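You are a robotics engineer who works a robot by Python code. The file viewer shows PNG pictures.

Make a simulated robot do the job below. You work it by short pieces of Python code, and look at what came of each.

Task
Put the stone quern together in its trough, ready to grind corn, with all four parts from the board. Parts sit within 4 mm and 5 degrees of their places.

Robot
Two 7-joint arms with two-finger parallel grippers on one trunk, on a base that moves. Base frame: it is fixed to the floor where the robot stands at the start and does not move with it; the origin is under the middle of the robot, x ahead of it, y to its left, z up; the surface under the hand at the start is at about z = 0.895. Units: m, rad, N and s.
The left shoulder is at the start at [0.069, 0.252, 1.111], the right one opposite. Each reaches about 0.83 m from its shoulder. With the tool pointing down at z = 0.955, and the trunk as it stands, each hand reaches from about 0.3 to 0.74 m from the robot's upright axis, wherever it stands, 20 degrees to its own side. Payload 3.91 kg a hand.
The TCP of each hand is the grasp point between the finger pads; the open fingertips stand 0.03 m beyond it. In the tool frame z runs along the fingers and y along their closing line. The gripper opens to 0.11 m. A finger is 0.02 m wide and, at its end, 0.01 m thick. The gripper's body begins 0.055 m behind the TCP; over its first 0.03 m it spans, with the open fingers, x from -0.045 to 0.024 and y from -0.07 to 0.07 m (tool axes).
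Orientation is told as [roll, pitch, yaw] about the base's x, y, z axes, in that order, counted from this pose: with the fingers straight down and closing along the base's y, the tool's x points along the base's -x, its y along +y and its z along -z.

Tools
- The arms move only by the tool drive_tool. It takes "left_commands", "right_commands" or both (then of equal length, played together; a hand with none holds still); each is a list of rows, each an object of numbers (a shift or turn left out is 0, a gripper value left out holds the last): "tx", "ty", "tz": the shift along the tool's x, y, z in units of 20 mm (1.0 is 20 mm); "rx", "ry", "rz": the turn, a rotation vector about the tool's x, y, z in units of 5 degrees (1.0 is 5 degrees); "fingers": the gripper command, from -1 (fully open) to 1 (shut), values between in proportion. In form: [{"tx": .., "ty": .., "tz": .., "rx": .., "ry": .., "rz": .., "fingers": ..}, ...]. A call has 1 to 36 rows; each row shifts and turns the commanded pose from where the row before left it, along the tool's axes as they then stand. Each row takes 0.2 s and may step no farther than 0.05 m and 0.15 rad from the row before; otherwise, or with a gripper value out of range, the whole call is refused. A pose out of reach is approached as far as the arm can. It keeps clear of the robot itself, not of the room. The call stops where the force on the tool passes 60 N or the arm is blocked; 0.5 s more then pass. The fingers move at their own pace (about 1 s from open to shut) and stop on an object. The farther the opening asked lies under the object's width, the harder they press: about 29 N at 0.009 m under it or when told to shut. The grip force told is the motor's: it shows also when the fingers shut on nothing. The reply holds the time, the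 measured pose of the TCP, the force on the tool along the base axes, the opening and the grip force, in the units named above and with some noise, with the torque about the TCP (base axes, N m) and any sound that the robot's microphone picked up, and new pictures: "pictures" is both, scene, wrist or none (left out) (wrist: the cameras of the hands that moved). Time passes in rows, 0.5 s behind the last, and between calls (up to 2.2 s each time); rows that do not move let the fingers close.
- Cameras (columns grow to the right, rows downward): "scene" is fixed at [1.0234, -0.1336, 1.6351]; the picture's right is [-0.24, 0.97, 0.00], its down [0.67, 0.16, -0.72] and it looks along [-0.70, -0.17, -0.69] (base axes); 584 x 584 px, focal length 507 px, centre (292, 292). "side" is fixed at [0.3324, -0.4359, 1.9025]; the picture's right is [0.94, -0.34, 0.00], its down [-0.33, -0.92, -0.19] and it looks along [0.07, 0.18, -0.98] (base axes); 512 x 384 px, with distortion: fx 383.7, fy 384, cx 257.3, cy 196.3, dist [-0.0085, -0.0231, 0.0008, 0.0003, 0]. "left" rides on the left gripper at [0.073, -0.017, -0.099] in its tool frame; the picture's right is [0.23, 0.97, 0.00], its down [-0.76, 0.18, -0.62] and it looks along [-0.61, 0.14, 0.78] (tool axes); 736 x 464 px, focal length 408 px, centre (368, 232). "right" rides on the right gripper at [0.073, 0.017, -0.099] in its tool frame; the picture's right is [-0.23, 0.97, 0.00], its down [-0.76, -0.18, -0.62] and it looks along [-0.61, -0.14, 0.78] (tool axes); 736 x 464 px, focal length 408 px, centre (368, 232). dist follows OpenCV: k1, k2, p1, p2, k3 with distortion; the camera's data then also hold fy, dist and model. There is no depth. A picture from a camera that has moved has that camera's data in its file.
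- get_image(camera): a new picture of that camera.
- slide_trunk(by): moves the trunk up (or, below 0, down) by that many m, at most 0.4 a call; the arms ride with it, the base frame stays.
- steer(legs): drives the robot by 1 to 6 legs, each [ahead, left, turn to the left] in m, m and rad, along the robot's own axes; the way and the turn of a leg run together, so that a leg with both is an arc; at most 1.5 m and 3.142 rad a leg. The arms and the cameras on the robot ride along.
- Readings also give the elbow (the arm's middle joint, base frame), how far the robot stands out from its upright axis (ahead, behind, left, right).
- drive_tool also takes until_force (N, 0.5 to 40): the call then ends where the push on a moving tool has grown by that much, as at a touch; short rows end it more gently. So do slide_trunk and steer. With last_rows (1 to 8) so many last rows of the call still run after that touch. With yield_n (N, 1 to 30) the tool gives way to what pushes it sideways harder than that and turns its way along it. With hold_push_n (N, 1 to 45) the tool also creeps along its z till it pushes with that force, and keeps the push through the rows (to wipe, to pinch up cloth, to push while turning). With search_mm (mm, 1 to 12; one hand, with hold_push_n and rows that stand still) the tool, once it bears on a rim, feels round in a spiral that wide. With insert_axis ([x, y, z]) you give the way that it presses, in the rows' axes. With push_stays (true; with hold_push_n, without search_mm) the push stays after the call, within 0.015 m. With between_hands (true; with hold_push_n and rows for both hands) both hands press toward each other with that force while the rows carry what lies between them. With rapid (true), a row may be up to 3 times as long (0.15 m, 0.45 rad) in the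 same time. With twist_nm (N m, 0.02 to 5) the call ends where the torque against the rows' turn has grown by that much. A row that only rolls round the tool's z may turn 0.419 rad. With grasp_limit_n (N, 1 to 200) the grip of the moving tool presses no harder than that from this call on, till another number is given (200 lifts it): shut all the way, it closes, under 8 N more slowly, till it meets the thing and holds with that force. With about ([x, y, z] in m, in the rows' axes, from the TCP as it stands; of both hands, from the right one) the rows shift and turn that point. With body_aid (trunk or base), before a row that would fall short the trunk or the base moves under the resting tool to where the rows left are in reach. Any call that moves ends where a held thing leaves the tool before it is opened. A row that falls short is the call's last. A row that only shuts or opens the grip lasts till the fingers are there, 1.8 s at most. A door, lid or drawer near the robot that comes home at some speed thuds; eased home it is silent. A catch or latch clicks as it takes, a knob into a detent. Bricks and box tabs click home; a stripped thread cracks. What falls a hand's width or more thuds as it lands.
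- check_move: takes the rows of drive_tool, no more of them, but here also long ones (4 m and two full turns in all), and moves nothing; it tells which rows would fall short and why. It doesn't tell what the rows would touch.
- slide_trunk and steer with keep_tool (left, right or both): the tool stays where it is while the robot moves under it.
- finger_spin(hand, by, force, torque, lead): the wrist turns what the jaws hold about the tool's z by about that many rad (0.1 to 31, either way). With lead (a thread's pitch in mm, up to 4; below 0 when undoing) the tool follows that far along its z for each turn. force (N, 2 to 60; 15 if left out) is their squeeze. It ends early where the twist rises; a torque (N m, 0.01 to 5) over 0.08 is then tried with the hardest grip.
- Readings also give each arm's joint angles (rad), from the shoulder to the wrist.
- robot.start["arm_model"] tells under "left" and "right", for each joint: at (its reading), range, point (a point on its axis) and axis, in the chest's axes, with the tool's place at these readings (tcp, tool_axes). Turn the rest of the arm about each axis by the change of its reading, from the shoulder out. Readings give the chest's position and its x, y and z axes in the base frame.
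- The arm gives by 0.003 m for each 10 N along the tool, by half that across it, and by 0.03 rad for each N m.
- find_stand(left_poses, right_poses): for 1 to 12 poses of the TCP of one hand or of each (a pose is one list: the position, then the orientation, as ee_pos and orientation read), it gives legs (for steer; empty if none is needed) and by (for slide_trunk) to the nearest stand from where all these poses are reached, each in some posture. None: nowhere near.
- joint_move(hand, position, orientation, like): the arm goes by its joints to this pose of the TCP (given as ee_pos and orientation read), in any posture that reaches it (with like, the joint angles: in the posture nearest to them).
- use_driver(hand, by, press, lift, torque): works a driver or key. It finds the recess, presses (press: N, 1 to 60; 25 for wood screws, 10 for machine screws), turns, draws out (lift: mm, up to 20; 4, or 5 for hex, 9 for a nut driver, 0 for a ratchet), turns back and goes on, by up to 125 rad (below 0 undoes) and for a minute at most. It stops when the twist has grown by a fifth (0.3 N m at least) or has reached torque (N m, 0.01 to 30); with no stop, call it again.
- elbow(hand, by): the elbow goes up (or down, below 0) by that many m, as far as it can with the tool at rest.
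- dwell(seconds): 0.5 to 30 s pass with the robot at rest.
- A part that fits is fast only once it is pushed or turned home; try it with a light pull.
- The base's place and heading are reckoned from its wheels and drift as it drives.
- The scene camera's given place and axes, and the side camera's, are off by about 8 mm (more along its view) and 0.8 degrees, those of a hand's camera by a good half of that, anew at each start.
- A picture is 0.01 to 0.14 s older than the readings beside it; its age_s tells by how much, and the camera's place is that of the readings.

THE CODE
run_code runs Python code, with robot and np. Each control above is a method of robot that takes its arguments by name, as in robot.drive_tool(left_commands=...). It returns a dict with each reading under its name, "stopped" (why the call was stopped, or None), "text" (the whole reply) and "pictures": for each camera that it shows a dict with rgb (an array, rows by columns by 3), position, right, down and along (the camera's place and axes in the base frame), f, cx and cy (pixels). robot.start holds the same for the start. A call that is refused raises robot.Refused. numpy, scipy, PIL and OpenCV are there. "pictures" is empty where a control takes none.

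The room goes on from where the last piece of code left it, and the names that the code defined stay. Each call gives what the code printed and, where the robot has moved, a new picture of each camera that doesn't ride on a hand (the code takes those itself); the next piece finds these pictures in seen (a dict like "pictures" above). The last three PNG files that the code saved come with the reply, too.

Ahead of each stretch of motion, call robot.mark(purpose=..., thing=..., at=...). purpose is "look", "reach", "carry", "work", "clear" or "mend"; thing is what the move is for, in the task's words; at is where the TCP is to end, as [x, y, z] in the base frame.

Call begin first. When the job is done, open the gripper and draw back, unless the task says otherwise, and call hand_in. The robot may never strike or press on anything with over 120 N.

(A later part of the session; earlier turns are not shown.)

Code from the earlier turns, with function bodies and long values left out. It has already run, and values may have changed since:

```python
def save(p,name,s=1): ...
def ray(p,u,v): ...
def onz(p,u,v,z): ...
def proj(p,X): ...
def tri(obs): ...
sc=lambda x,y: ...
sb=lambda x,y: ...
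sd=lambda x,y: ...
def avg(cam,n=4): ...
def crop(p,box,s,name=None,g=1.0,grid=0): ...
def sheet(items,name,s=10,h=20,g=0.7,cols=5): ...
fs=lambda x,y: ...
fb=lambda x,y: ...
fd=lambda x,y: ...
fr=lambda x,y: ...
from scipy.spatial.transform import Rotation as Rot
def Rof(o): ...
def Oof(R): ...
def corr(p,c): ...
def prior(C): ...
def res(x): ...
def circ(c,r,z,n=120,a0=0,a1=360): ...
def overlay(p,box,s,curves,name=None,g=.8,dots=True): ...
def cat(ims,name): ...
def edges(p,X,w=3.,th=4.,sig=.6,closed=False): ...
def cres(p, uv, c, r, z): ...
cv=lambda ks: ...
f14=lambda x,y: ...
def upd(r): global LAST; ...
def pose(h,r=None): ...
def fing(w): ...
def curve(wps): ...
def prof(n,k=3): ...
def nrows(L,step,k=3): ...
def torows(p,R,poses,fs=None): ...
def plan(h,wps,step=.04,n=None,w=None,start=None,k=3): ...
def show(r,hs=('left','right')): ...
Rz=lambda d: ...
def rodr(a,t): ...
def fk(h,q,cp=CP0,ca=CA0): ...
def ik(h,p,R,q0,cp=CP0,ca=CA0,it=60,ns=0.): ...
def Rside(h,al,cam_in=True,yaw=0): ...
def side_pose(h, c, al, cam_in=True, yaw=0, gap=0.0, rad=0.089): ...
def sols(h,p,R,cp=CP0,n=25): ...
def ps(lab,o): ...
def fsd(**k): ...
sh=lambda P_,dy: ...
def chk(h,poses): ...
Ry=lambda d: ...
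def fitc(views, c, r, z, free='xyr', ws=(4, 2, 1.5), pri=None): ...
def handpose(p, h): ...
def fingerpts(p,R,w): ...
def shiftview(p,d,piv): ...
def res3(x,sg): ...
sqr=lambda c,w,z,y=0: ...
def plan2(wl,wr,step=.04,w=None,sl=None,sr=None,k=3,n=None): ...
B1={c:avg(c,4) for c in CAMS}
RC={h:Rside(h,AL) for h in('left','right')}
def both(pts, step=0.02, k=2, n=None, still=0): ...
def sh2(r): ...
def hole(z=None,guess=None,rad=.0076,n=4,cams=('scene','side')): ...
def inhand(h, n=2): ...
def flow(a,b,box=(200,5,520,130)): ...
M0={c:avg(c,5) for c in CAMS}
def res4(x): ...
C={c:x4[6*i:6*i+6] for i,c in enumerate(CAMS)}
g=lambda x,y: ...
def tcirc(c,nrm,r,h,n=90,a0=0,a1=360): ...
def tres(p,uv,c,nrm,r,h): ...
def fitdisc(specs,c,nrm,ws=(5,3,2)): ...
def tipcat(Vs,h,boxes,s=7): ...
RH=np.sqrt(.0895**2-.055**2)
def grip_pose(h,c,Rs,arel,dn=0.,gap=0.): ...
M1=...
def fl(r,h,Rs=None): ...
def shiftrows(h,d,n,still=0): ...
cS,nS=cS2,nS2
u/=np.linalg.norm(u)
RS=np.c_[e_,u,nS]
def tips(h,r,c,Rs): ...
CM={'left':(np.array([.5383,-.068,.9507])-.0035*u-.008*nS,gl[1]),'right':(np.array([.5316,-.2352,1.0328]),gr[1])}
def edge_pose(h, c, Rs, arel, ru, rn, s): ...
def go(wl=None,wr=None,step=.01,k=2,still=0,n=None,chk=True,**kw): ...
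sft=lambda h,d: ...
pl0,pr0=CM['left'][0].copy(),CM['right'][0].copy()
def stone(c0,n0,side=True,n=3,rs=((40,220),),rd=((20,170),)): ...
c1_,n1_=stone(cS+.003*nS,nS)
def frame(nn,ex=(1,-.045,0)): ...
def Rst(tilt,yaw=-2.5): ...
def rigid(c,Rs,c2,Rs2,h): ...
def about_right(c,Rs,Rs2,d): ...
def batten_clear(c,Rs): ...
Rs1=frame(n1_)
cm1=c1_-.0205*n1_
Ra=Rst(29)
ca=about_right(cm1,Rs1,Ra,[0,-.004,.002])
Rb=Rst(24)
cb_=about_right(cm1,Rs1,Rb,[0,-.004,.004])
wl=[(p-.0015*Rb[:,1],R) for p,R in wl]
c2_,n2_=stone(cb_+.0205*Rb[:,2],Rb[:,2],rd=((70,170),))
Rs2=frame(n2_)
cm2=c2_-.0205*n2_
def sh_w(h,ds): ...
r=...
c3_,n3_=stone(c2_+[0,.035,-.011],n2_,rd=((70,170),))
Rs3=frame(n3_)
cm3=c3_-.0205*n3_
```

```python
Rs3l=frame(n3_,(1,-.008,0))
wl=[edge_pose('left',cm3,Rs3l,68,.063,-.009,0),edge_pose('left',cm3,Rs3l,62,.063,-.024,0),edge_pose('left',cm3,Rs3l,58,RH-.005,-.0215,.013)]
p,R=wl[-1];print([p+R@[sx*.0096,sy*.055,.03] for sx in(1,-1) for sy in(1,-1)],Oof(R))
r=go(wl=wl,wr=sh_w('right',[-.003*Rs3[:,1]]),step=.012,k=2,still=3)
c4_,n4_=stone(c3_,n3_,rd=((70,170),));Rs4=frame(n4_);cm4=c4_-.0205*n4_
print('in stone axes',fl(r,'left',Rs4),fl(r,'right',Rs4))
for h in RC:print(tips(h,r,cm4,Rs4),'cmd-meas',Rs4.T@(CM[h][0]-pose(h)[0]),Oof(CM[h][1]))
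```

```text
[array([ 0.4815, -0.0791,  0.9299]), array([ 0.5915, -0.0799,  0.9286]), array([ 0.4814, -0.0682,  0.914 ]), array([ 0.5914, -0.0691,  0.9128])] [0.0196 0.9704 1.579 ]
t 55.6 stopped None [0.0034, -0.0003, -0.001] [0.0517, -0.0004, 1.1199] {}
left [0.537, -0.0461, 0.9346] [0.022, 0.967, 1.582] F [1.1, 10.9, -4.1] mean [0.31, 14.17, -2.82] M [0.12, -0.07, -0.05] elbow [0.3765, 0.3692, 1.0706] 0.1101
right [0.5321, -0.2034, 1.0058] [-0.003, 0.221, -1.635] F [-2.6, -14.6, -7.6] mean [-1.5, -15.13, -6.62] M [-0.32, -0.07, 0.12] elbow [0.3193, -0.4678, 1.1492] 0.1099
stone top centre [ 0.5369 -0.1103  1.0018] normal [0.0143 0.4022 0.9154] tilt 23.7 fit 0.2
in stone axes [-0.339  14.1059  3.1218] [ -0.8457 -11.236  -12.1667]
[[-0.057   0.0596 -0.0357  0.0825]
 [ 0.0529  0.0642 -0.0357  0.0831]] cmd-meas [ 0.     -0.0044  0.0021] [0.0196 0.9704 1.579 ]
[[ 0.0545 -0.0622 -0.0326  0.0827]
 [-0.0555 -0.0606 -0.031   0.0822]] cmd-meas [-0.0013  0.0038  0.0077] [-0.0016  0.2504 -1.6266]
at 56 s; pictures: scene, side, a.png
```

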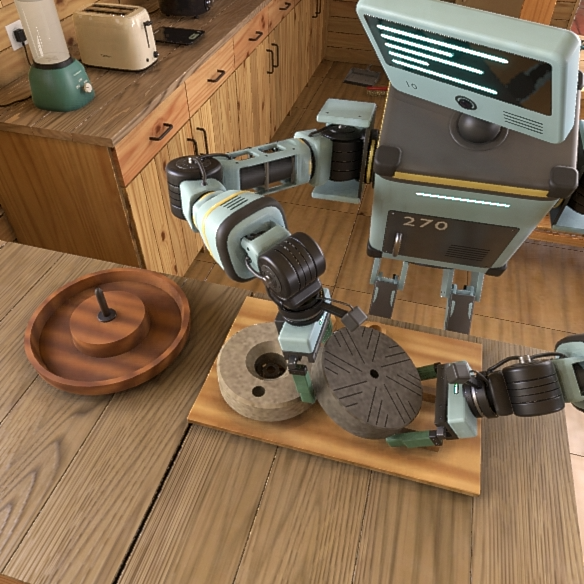

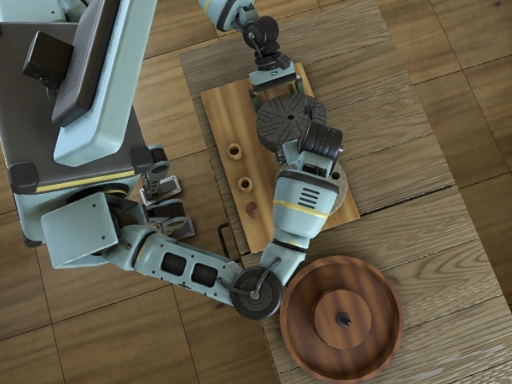

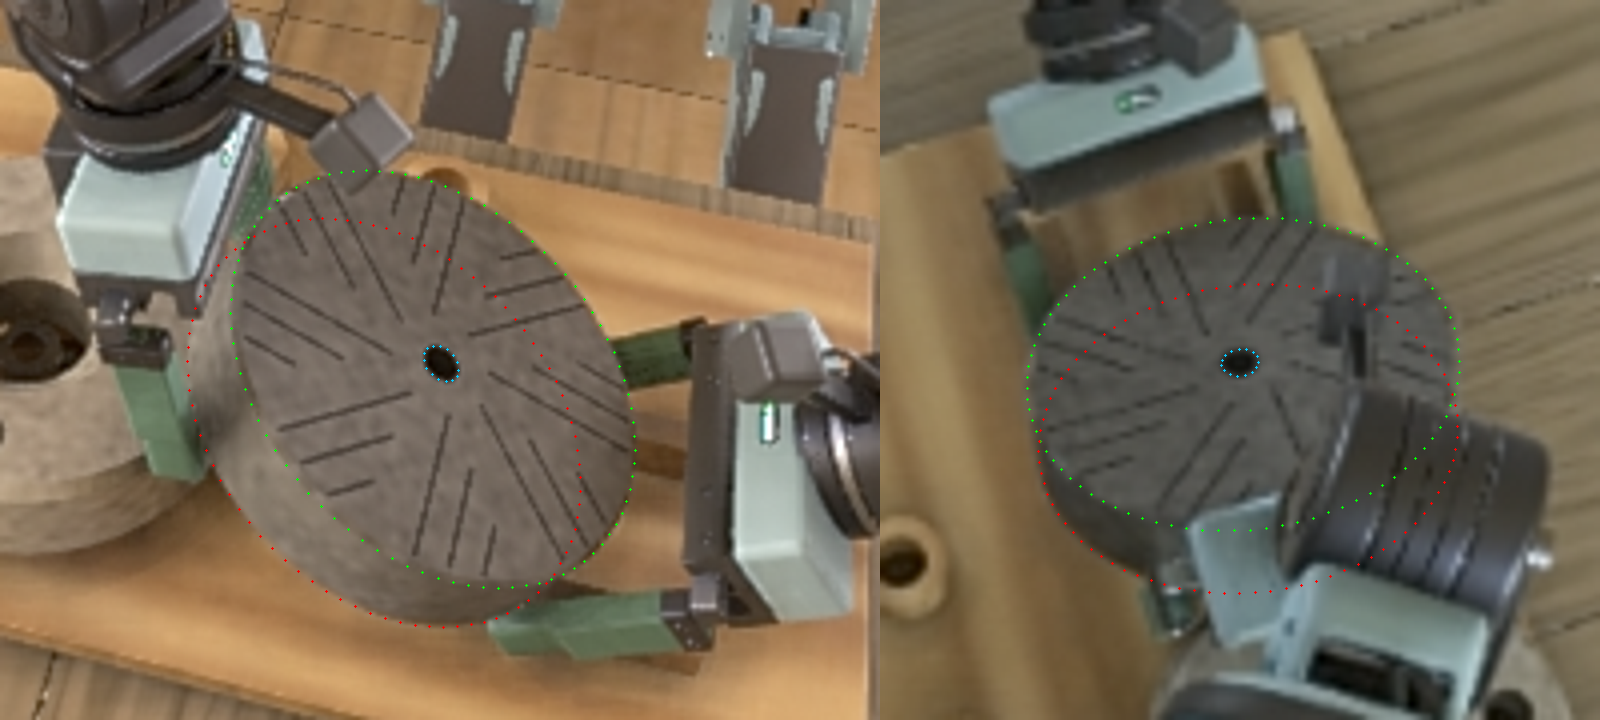

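```python
DY={'left':2.4,'right':-.6};SS={'left':.0172,'right':.0142}
def cradle(h,cb,Rs,arel,ou,on):
    # cb: middle of the stone's underside; ou,on: preload inward and upward
    return edge_pose(h,cb,Rs@Rot.from_euler('z',DY[h],degrees=True).as_matrix(),arel,.0705-ou,on,SS[h])
cb4=c4_-.041*n4_
for h,a,ou,on in(('left',58,.0044,.002),('right',51.5,.004,.0077)):print(h,'check',cradle(h,cb4,Rs4,a,ou,on)[0]-CM[h][0],Oof(cradle(h,cb4,Rs4,a,ou,on)[1]))
piv=cb4+Rs4@[0,-.0705,0];print(piv)
def st(tilt,d):
    Rs=Rst(tilt,-2.);return piv+np.array(d)+Rs@[0,.0705,0],Rs
way=[(st(22.5,[0,0,.001]),(57,.0115,.009),(51,.0075,.008)),(st(12,[0,-.003,.012]),(52,.0105,.0095),(49.5,.0085,.0085)),(st(0,[0,-.008,.03]),(48,.0095,.0098),(48,.0093,.0087)),(st(0,[0,-.012,.05]),(48,.0095,.0098),(48,.0093,.0087))]
r=go(wl=[cradle('left',*s_,*a) for s_,a,b in way],wr=[cradle('right',*s_,*b) for s_,a,b in way],step=.008,k=3,still=2)
cbT=way[-1][0][0]
c5_,n5_=stone(cbT+[0,0,.041],[0,0,1],rs=((130,230),),rd=((60,120),));Rs5=frame(n5_);cm5=c5_-.0205*n5_
print('expected',cbT+[0,0,.041])
for h in RC:print(tips(h,r,cm5,Rs5),'cmd-meas',Rs5.T@(CM[h][0]-pose(h)[0]))
```

```text
left check [-0.0004 -0.0002  0.0005] [0.0226 0.9724 1.5828]
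right check [ 0.001  -0.001  -0.0004] [ 0.0086  0.2578 -1.6232]
[ 0.5333 -0.1913  0.9927]
t 61.4 stopped None [0.0034, -0.0002, -0.001] [0.0522, 0.0005, 1.1245] {}
left [0.5377, -0.048, 1.0471] [0.004, 0.709, 1.583] F [1.7, 22.3, -13.4] mean [1.66, 22.59, -12.57] M [0.38, -0.16, -0.1] elbow [0.3821, 0.3431, 1.1816] 0.1102
right [0.5335, -0.2224, 1.0477] [-0.016, 0.697, -1.631] F [-1.9, -22.0, -14.1] mean [-1.3, -22.84, -14.71] M [-0.5, 0.22, 0.23] elbow [0.2798, -0.5113, 1.1202] 0.11
stone top centre [ 0.5373 -0.1343  1.0835] normal [ 0.0034 -0.0054  1.    ] tilt 0.4 fit 0.16
expected [ 0.5358 -0.1328  1.0837]
[[-0.0568  0.0562 -0.0328  0.0799]
 [ 0.053   0.0622 -0.0327  0.0817]] cmd-meas [-0.0021 -0.0082  0.0085]
[[ 0.0552 -0.0621 -0.0323  0.0831]
 [-0.0548 -0.0616 -0.0313  0.0824]] cmd-meas [-0.0018  0.0107  0.0089]
at 61 s; pictures: scene, side, a.png
```

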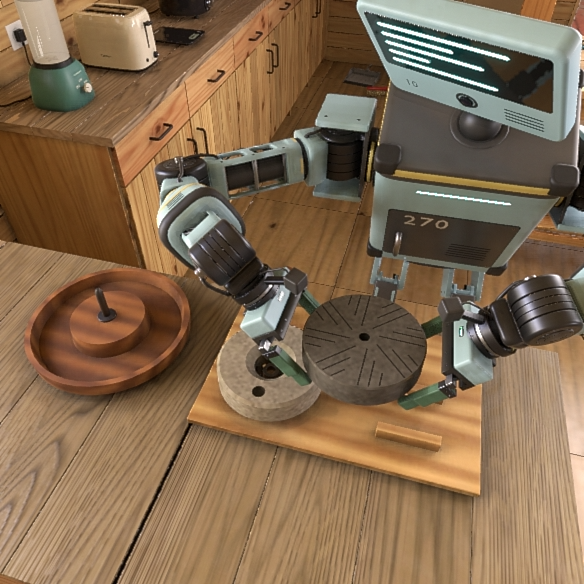

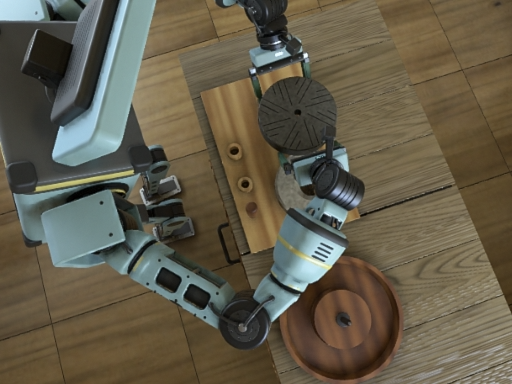

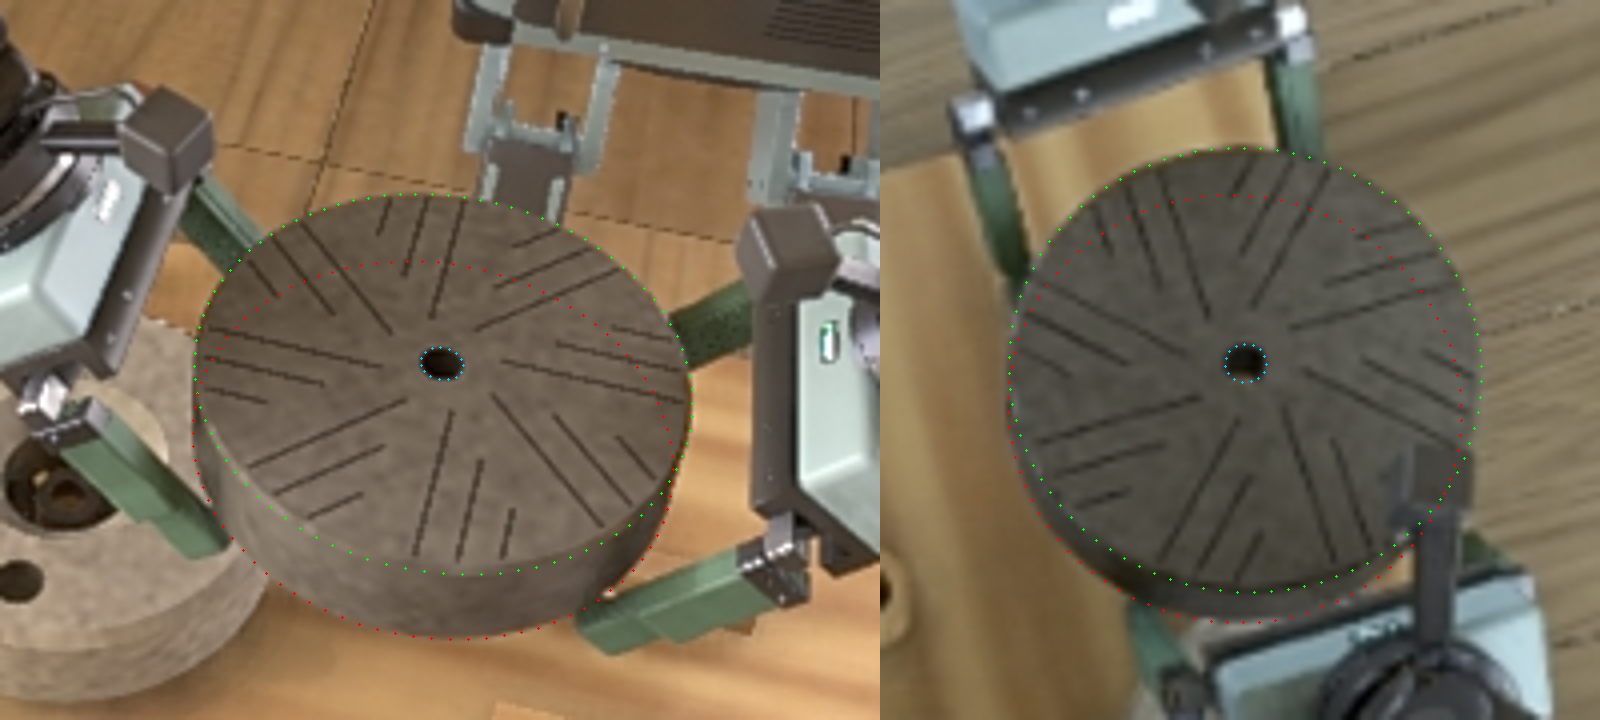

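```python
K3={h:avg(h,2) for h in RC}
robot.mark(purpose='carry',thing='bed stone',at=[.479,-.697,.956])
r=upd(robot.drive_tool(left_commands=[{}]*2,right_commands=[{}]*2,hold_push_n=24,between_hands=True));sh2(r)
if not r['stopped'] and abs(r['left_wrist_force'][1]-24)<6:
    r=upd(robot.steer(legs=[[-.056,-.474,0.]]));sh2(r)
    K4={h:avg(h,2) for h in RC}
    for h in RC:print(h,flow(K3[h],K4[h],(260,5,470,110)))
    pm=(pose('left')[0]+pose('right')[0])/2
    V={c:corr(avg(c,3),C[c]) for c in('scene','side')};cv_=[circ(pm,.0895,pm[2]+.034),circ(pm,.0077,pm[2]+.036,16)]
    cat([overlay(V['scene'],(0,160,260,400),4,cv_),overlay(V['side'],(270,240,420,384),5,cv_)],'b.png')
```

```text
t 62.0 stopped None [0.0034, -0.0002, -0.001] [0.0522, 0.0004, 1.1245] {}
left [0.5381, -0.048, 1.0473] [0.004, 0.708, 1.583] F [2.3, 24.2, -13.4] mean [2.02, 23.1, -13.5] M [0.43, -0.16, -0.1] elbow [0.3821, 0.3431, 1.1816] 0.1102
right [0.535, -0.2229, 1.0478] [-0.017, 0.697, -1.63] F [-2.1, -25.0, -13.9] mean [-1.88, -23.44, -13.96] M [-0.45, 0.24, 0.37] elbow [0.2794, -0.5116, 1.116] 0.11
t 79.2 stopped None [-0.0568, -0.4804, -0.019] [-0.0047, -0.4811, 1.1238] {}
left [0.4806, -0.5382, 1.0473] [0.006, 0.708, 1.563] F [1.9, 23.6, -14.8] mean None M [0.41, -0.16, -0.12] elbow [0.3358, -0.1412, 1.18] 0.1102
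right [0.4728, -0.7129, 1.0475] [-0.017, 0.699, -1.651] F [-1.9, -25.1, -14.3] mean None M [-0.51, 0.19, 0.29] elbow [0.2115, -0.9983, 1.1201] 0.11
left (0.954, 'scale', 1.0043, 'shift', array([-0.1979,  0.9179]))
right (0.959, 'scale', 0.9491, 'shift', array([0.1693, 1.0886]))
at 79 s; pictures: scene, side, b.png
```

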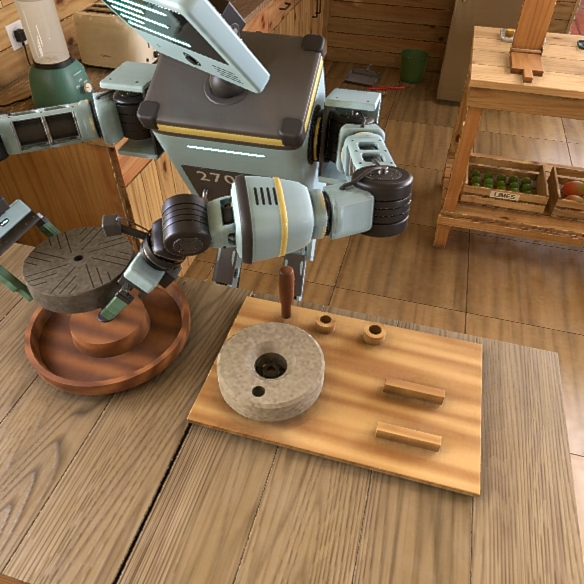

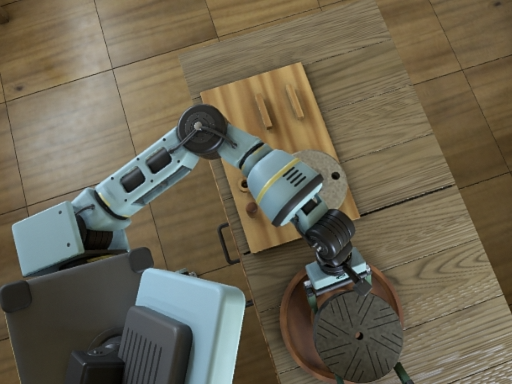

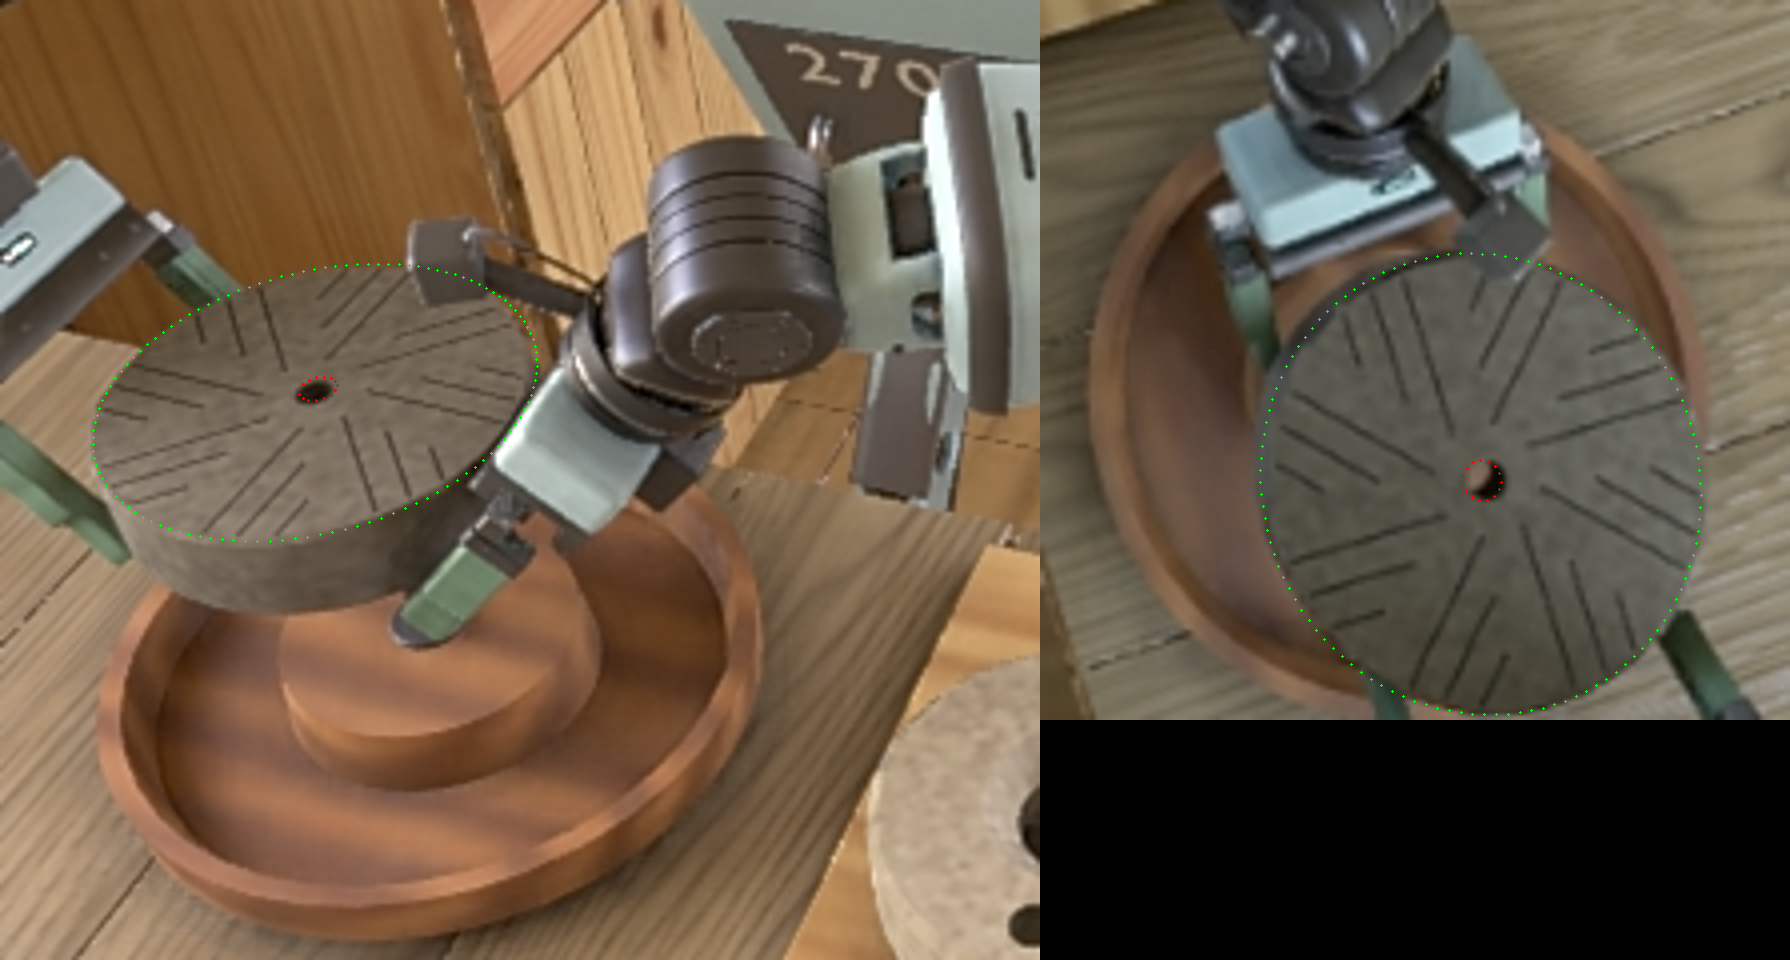

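```python
T=Rot.from_euler('z',-.018).as_matrix()
for h in RC:CM[h]=(np.array([-.0568,-.4804,0])+T@(CM[h][0]-[.0034,-.0002,0]),T@CM[h][1]);print(h,CM[h][0]-pose(h)[0],Oof(CM[h][1]))
c6_,n6_=stone(pm+[0,0,.036],[0,0,1],n=6,rs=((130,290),),rd=((-40,50),(190,260)))
def mean_pic(ps,c):
    p=dict(ps[0]);p['rgb']=np.mean([q['rgb'] for q in ps],0);return corr(p,C[c])
Ss=mean_pic([B1['scene'],M0['scene'],M1['scene']],'scene');Ds=mean_pic([B1['side'],M0['side'],M1['side']],'side')
sp=np.array([.481,-.6087])
print('boss',fitc([(Ss,[(0,160),(260,355)]),(Ds,[(0,355)])],sp,.068,.9462,'xyz',ws=(2,1.5)))
cv_=[circ(sp,.0168,.9502,40),circ(sp,.0068,1.008,24),circ(sp,.0027,1.0178,12)]
cat([overlay(Ss,(88,280,124,330),18,cv_,None,.7),overlay(Ds,(330,306,360,334),26,cv_,None,.7)],'b.png')
```

```text
left [-0.0067 -0.0077  0.0082] [0.     0.733  1.5598]
right [-0.0047  0.0116  0.0092] [-0.      0.733  -1.6342]
stone top centre [ 0.4789 -0.6263  1.0828] normal [0.0129 0.0016 0.9999] tilt 0.7 fit 0.2
boss (array([ 0.4809, -0.6088,  0.068 ,  0.9461]), 0.07, 117)
at 79 s; pictures: a.png, b.png
```

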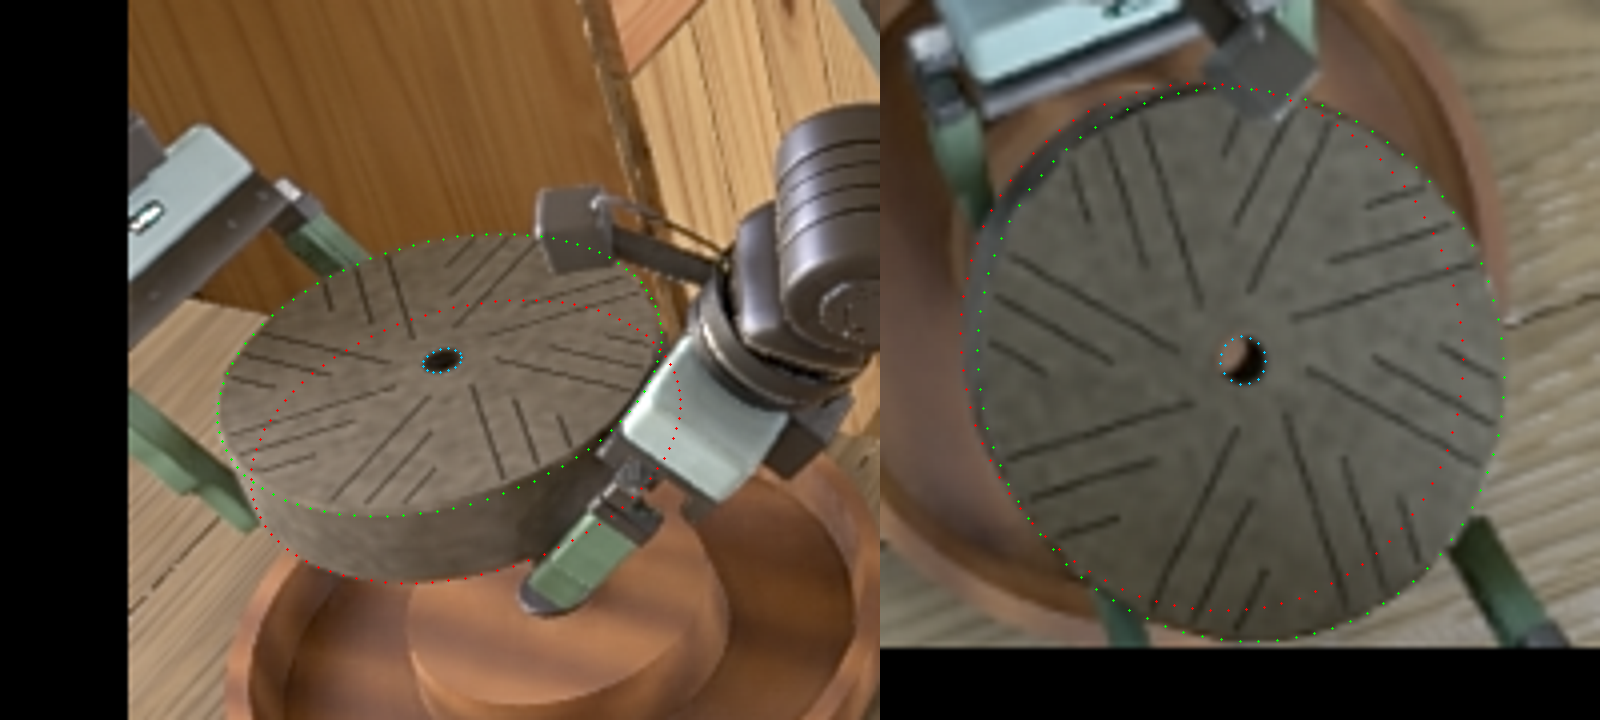

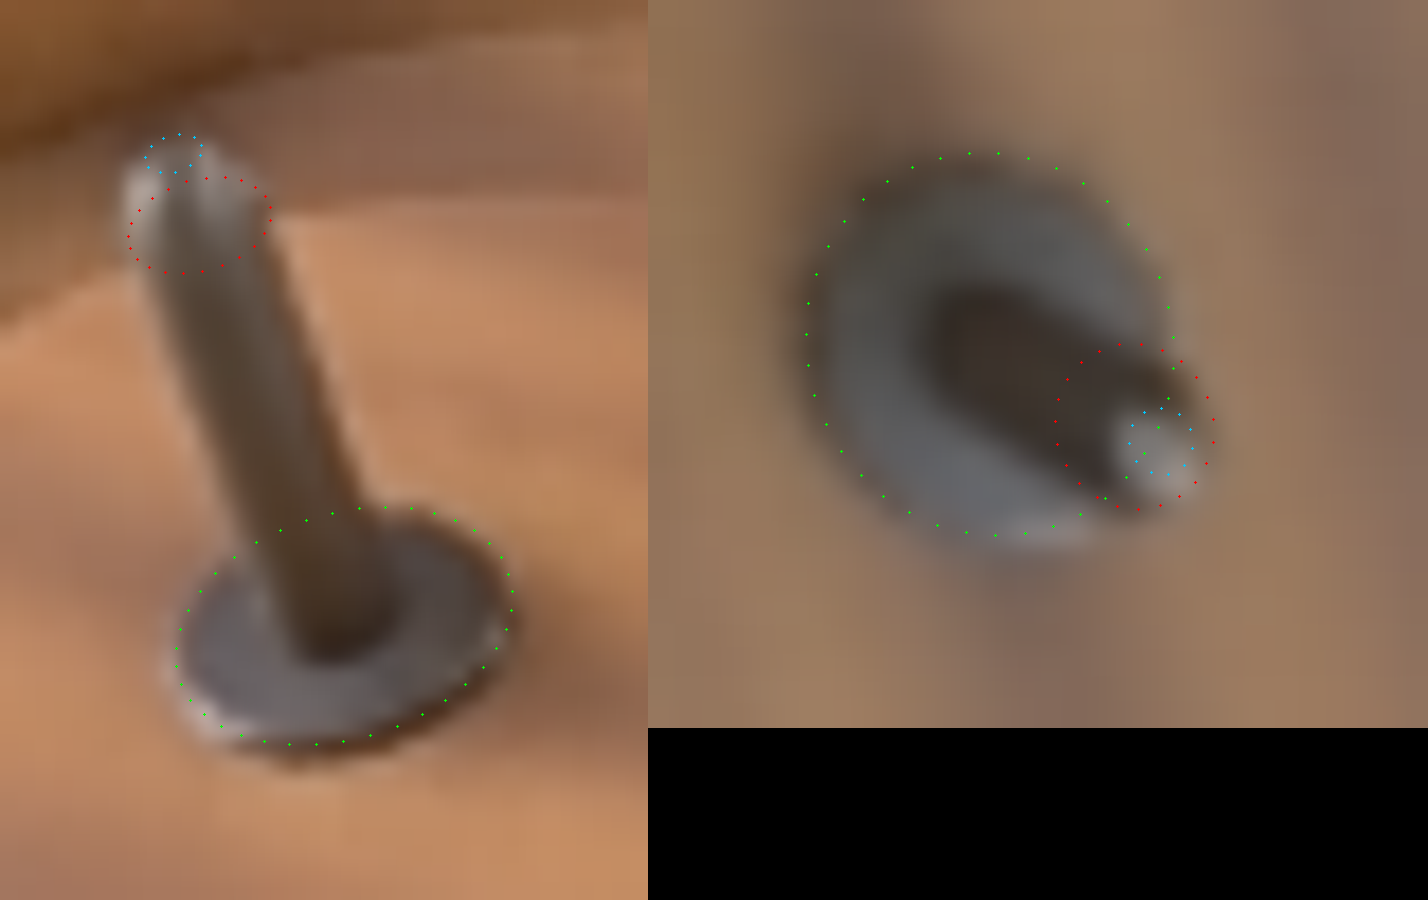

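```python
def mv(ds,**kw):return go(wl=sh_w('left',ds),wr=sh_w('right',ds),**kw)
r=mv([[.0012,.012,-.006],[.002,.0173,-.018]],step=.005,k=2,still=2,hold_push_n=24,between_hands=True)
c7_,n7_=stone(c6_+[.002,.0173,-.018],n6_,n=6,rs=((130,290),),rd=((-40,50),(190,260)))
Rs7=frame(n7_,(1,-.06,0))
for h in RC:print(tips(h,r,c7_-.0205*n7_,Rs7))
```

```text
t 81.3 stopped None [-0.0569, -0.4807, -0.02] [-0.0045, -0.4818, 1.1233] {}
left [0.4818, -0.5221, 1.0288] [0.003, 0.707, 1.566] F [1.6, 23.3, -13.3] mean [2.0, 23.23, -14.01] M [0.38, -0.13, -0.12] elbow [0.327, -0.1293, 1.1692] 0.1102
right [0.4741, -0.6967, 1.029] [-0.015, 0.699, -1.649] F [-1.3, -23.6, -14.1] mean [-2.12, -23.98, -14.12] M [-0.42, 0.17, 0.29] elbow [0.2199, -0.9924, 1.1104] 0.11
stone top centre [ 0.4805 -0.6095  1.0647] normal [0.0029 0.0011 1.    ] tilt 0.2 fit 0.26
[[-0.0573  0.0577 -0.0319  0.0813]
 [ 0.0525  0.0635 -0.0319  0.0824]]
[[ 0.054  -0.0612 -0.0325  0.0816]
 [-0.056  -0.0603 -0.0316  0.0822]]
at 81 s; pictures: scene, side, a.png
```

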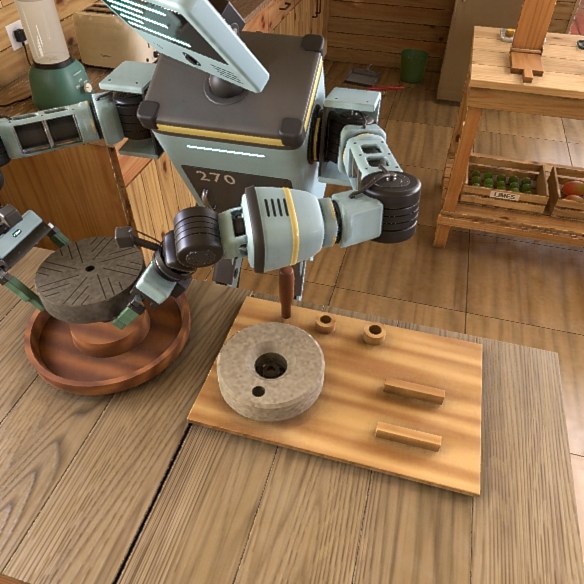

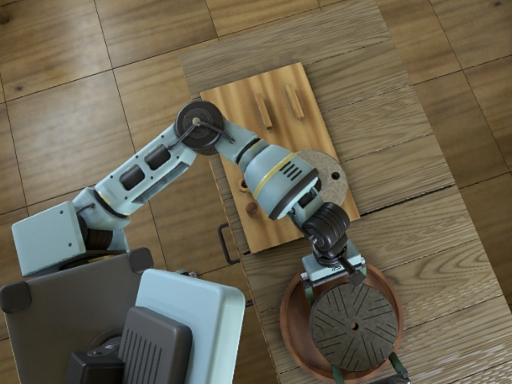

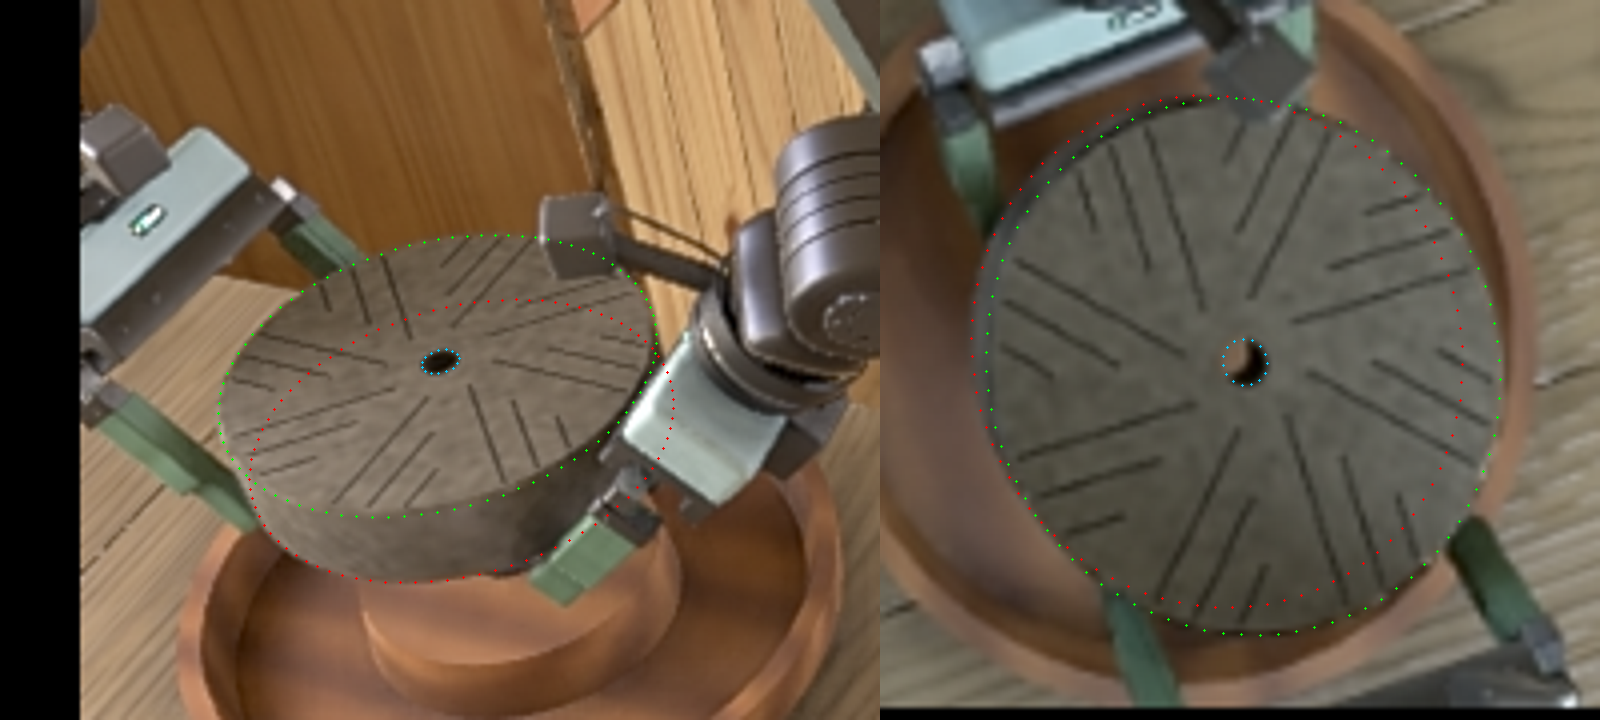

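```python
for h in RC:CM[h]=(CM[h][0]+[.0037,-.001,0],CM[h][1])
cen_=np.array([.4805,-.6095,1.02])
def rot_w(h,lst):
    out=[]
    for deg,d in lst:
        T=Rot.from_euler('z',deg,degrees=True).as_matrix();out.append((cen_+T@(CM[h][0]-cen_)+np.array(d),T@CM[h][1]))
    return out
lst=[(0,[.0002,.0005,-.018]),(-10,[.0002,.0005,-.052])]
r=go(wl=rot_w('left',lst),wr=rot_w('right',lst),step=.008,k=2.5,still=2,hold_push_n=24,between_hands=True)
c8_,n8_=stone(c7_+[0,0,-.052],n7_,n=4,rs=((130,290),),rd=((-40,50),(190,260)))
HT=np.array([.366,-.295,1.03])
def armclear(h,r):
    cp=np.array(r['chest position']);ca=np.array(r['chest axes']).T;p,R,pts,_=fk(h,r[h+'_joint angles'],cp,ca)
    w,e=pts[5],pts[3];d=(e-w)/np.linalg.norm(e-w);t=(HT-w)@d;return 'wrist',w,'along %.3f'%t,'dist %.3f'%np.linalg.norm(HT-w-t*d)
print(armclear('left',r))
crop(avg('scene',2),(130,160,430,380),4,'b.png')
```

```text
t 84.4 stopped None [-0.0569, -0.4807, -0.02] [-0.0045, -0.4819, 1.1233] {}
left [0.4985, -0.5225, 0.9774] [0.0, 0.71, 1.389] F [5.8, 22.5, -14.1] mean [5.77, 23.2, -13.4] M [0.4, -0.22, -0.06] elbow [0.3404, -0.1477, 1.1265] 0.1102
right [0.4594, -0.6934, 0.9773] [-0.014, 0.695, -1.824] F [-6.4, -23.3, -14.0] mean [-5.16, -22.74, -14.57] M [-0.38, 0.24, 0.21] elbow [0.195, -1.0091, 1.092] 0.11
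stone top centre [ 0.4818 -0.6095  1.0131] normal [ 0.0167 -0.0211  0.9996] tilt 1.5 fit 0.19
('wrist', array([ 0.5206, -0.4015,  1.1211]), 'along 0.175', 'dist 0.113')
at 84 s; pictures: scene, side, a.png, b.png
```

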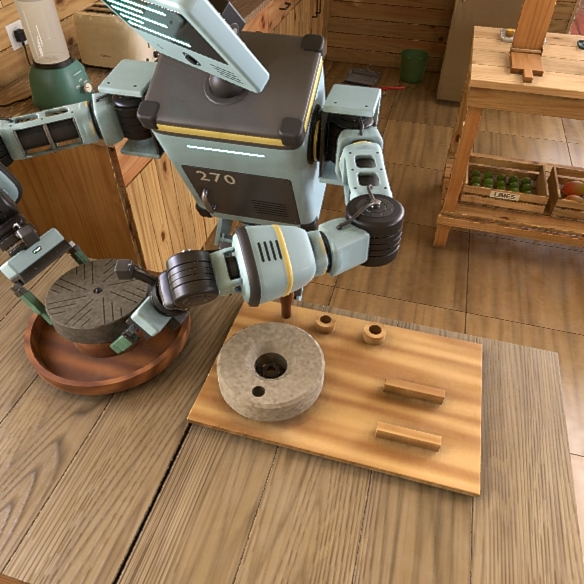

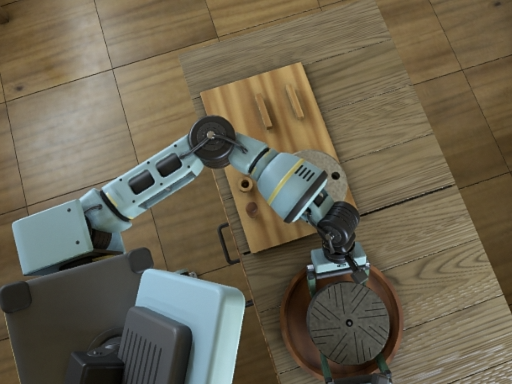

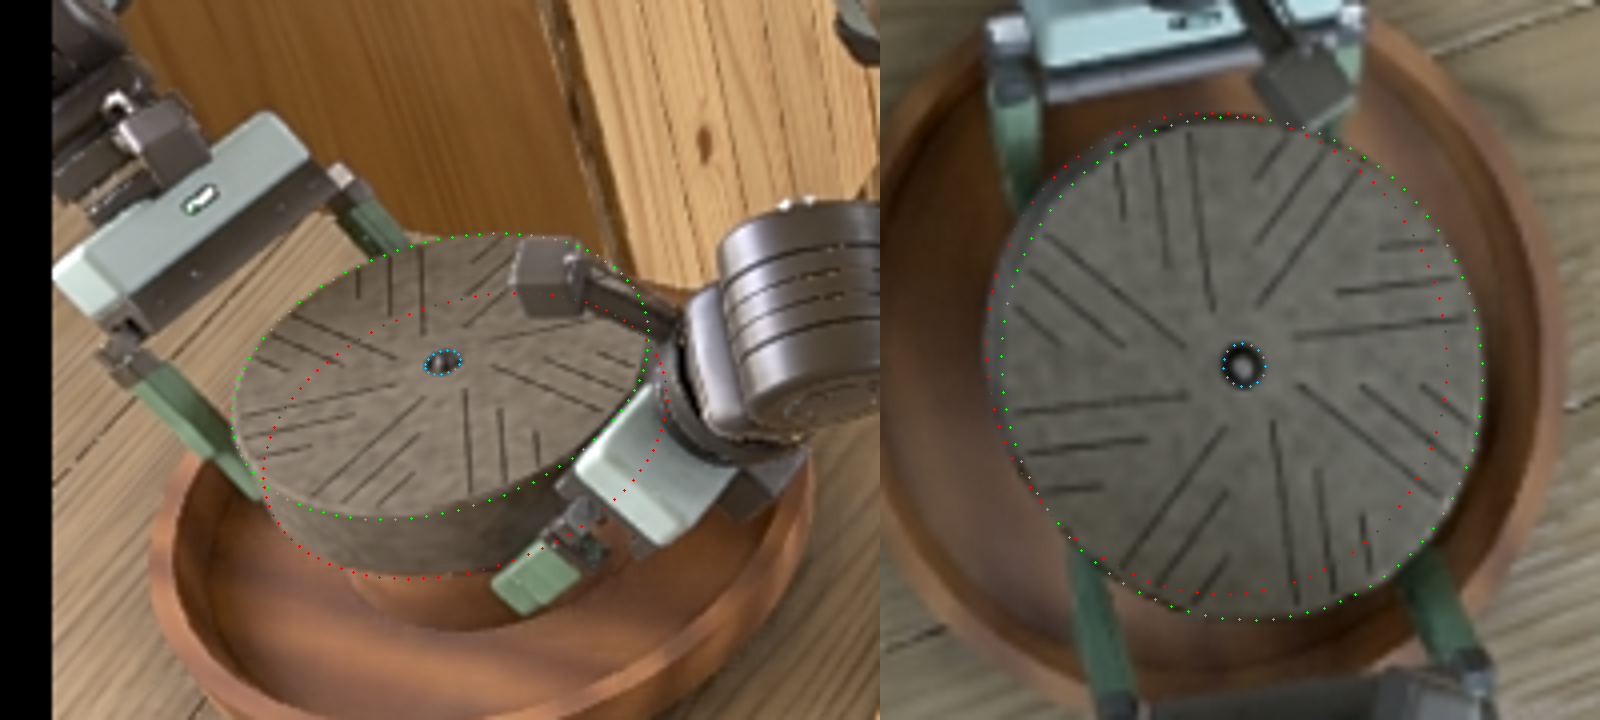

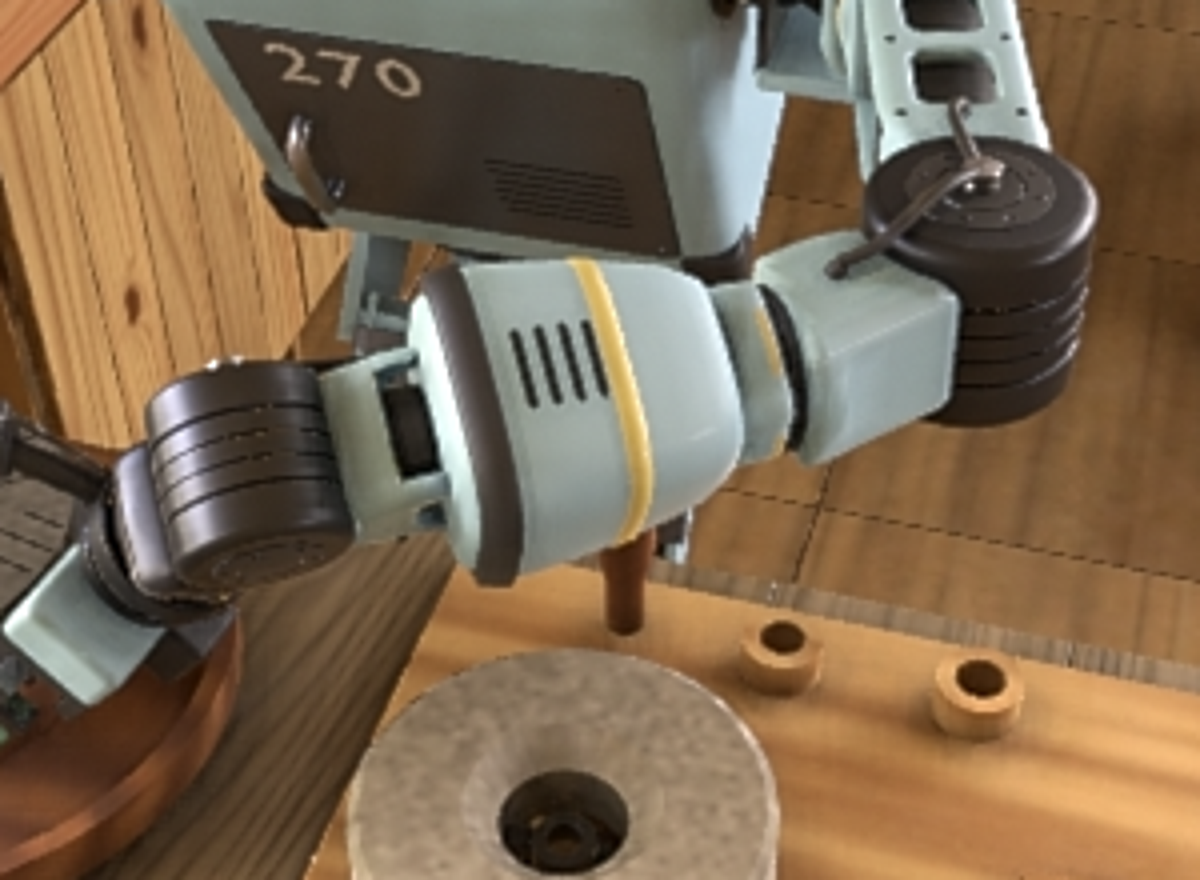

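```python
r=mv([[0,0,-.033]],step=.007,k=2.5,still=2)
c9_,n9_=stone(c8_+[0,0,-.025],[0,0,1],n=4,rs=((130,290),),rd=((-40,50),(190,260)),side=False)
print(armclear('left',r))
for h in RC:print(tips(h,r,c9_-.0205*n9_,frame(n9_,(1,-.24,0))),CM[h][0]-pose(h)[0])
```

```text
t 86.3 stopped None [-0.0569, -0.4807, -0.02] [-0.0074, -0.4821, 1.1238] {}
left [0.4964, -0.5246, 0.9505] [0.0, 0.728, 1.395] F [5.9, 17.5, -1.8] mean [5.89, 18.05, -1.38] M [0.1, -0.07, 0.04] elbow [0.3396, -0.1484, 1.1061] 0.1101
right [0.4598, -0.6898, 0.951] [0.0, 0.714, -1.816] F [-3.1, -16.3, -1.9] mean [-4.41, -17.7, -0.99] M [-0.09, 0.03, -0.04] elbow [0.1911, -1.0105, 1.0808] 0.1099
stone top centre [ 0.481  -0.6085  0.991 ] normal [-0.0038  0.0009  1.    ] tilt 0.2 fit 0.21
('wrist', array([ 0.5172, -0.4008,  1.092 ]), 'along 0.170', 'dist 0.094')
[[-0.0581  0.0548 -0.0358  0.0799]
 [ 0.0517  0.0614 -0.0362  0.0802]] [-0.0027 -0.0055  0.002 ]
[[ 0.0534 -0.0576 -0.0361  0.0785]
 [-0.0566 -0.0566 -0.0357  0.08  ]] [0.0012 0.0076 0.0027]
at 86 s; pictures: scene, side, a.png
```

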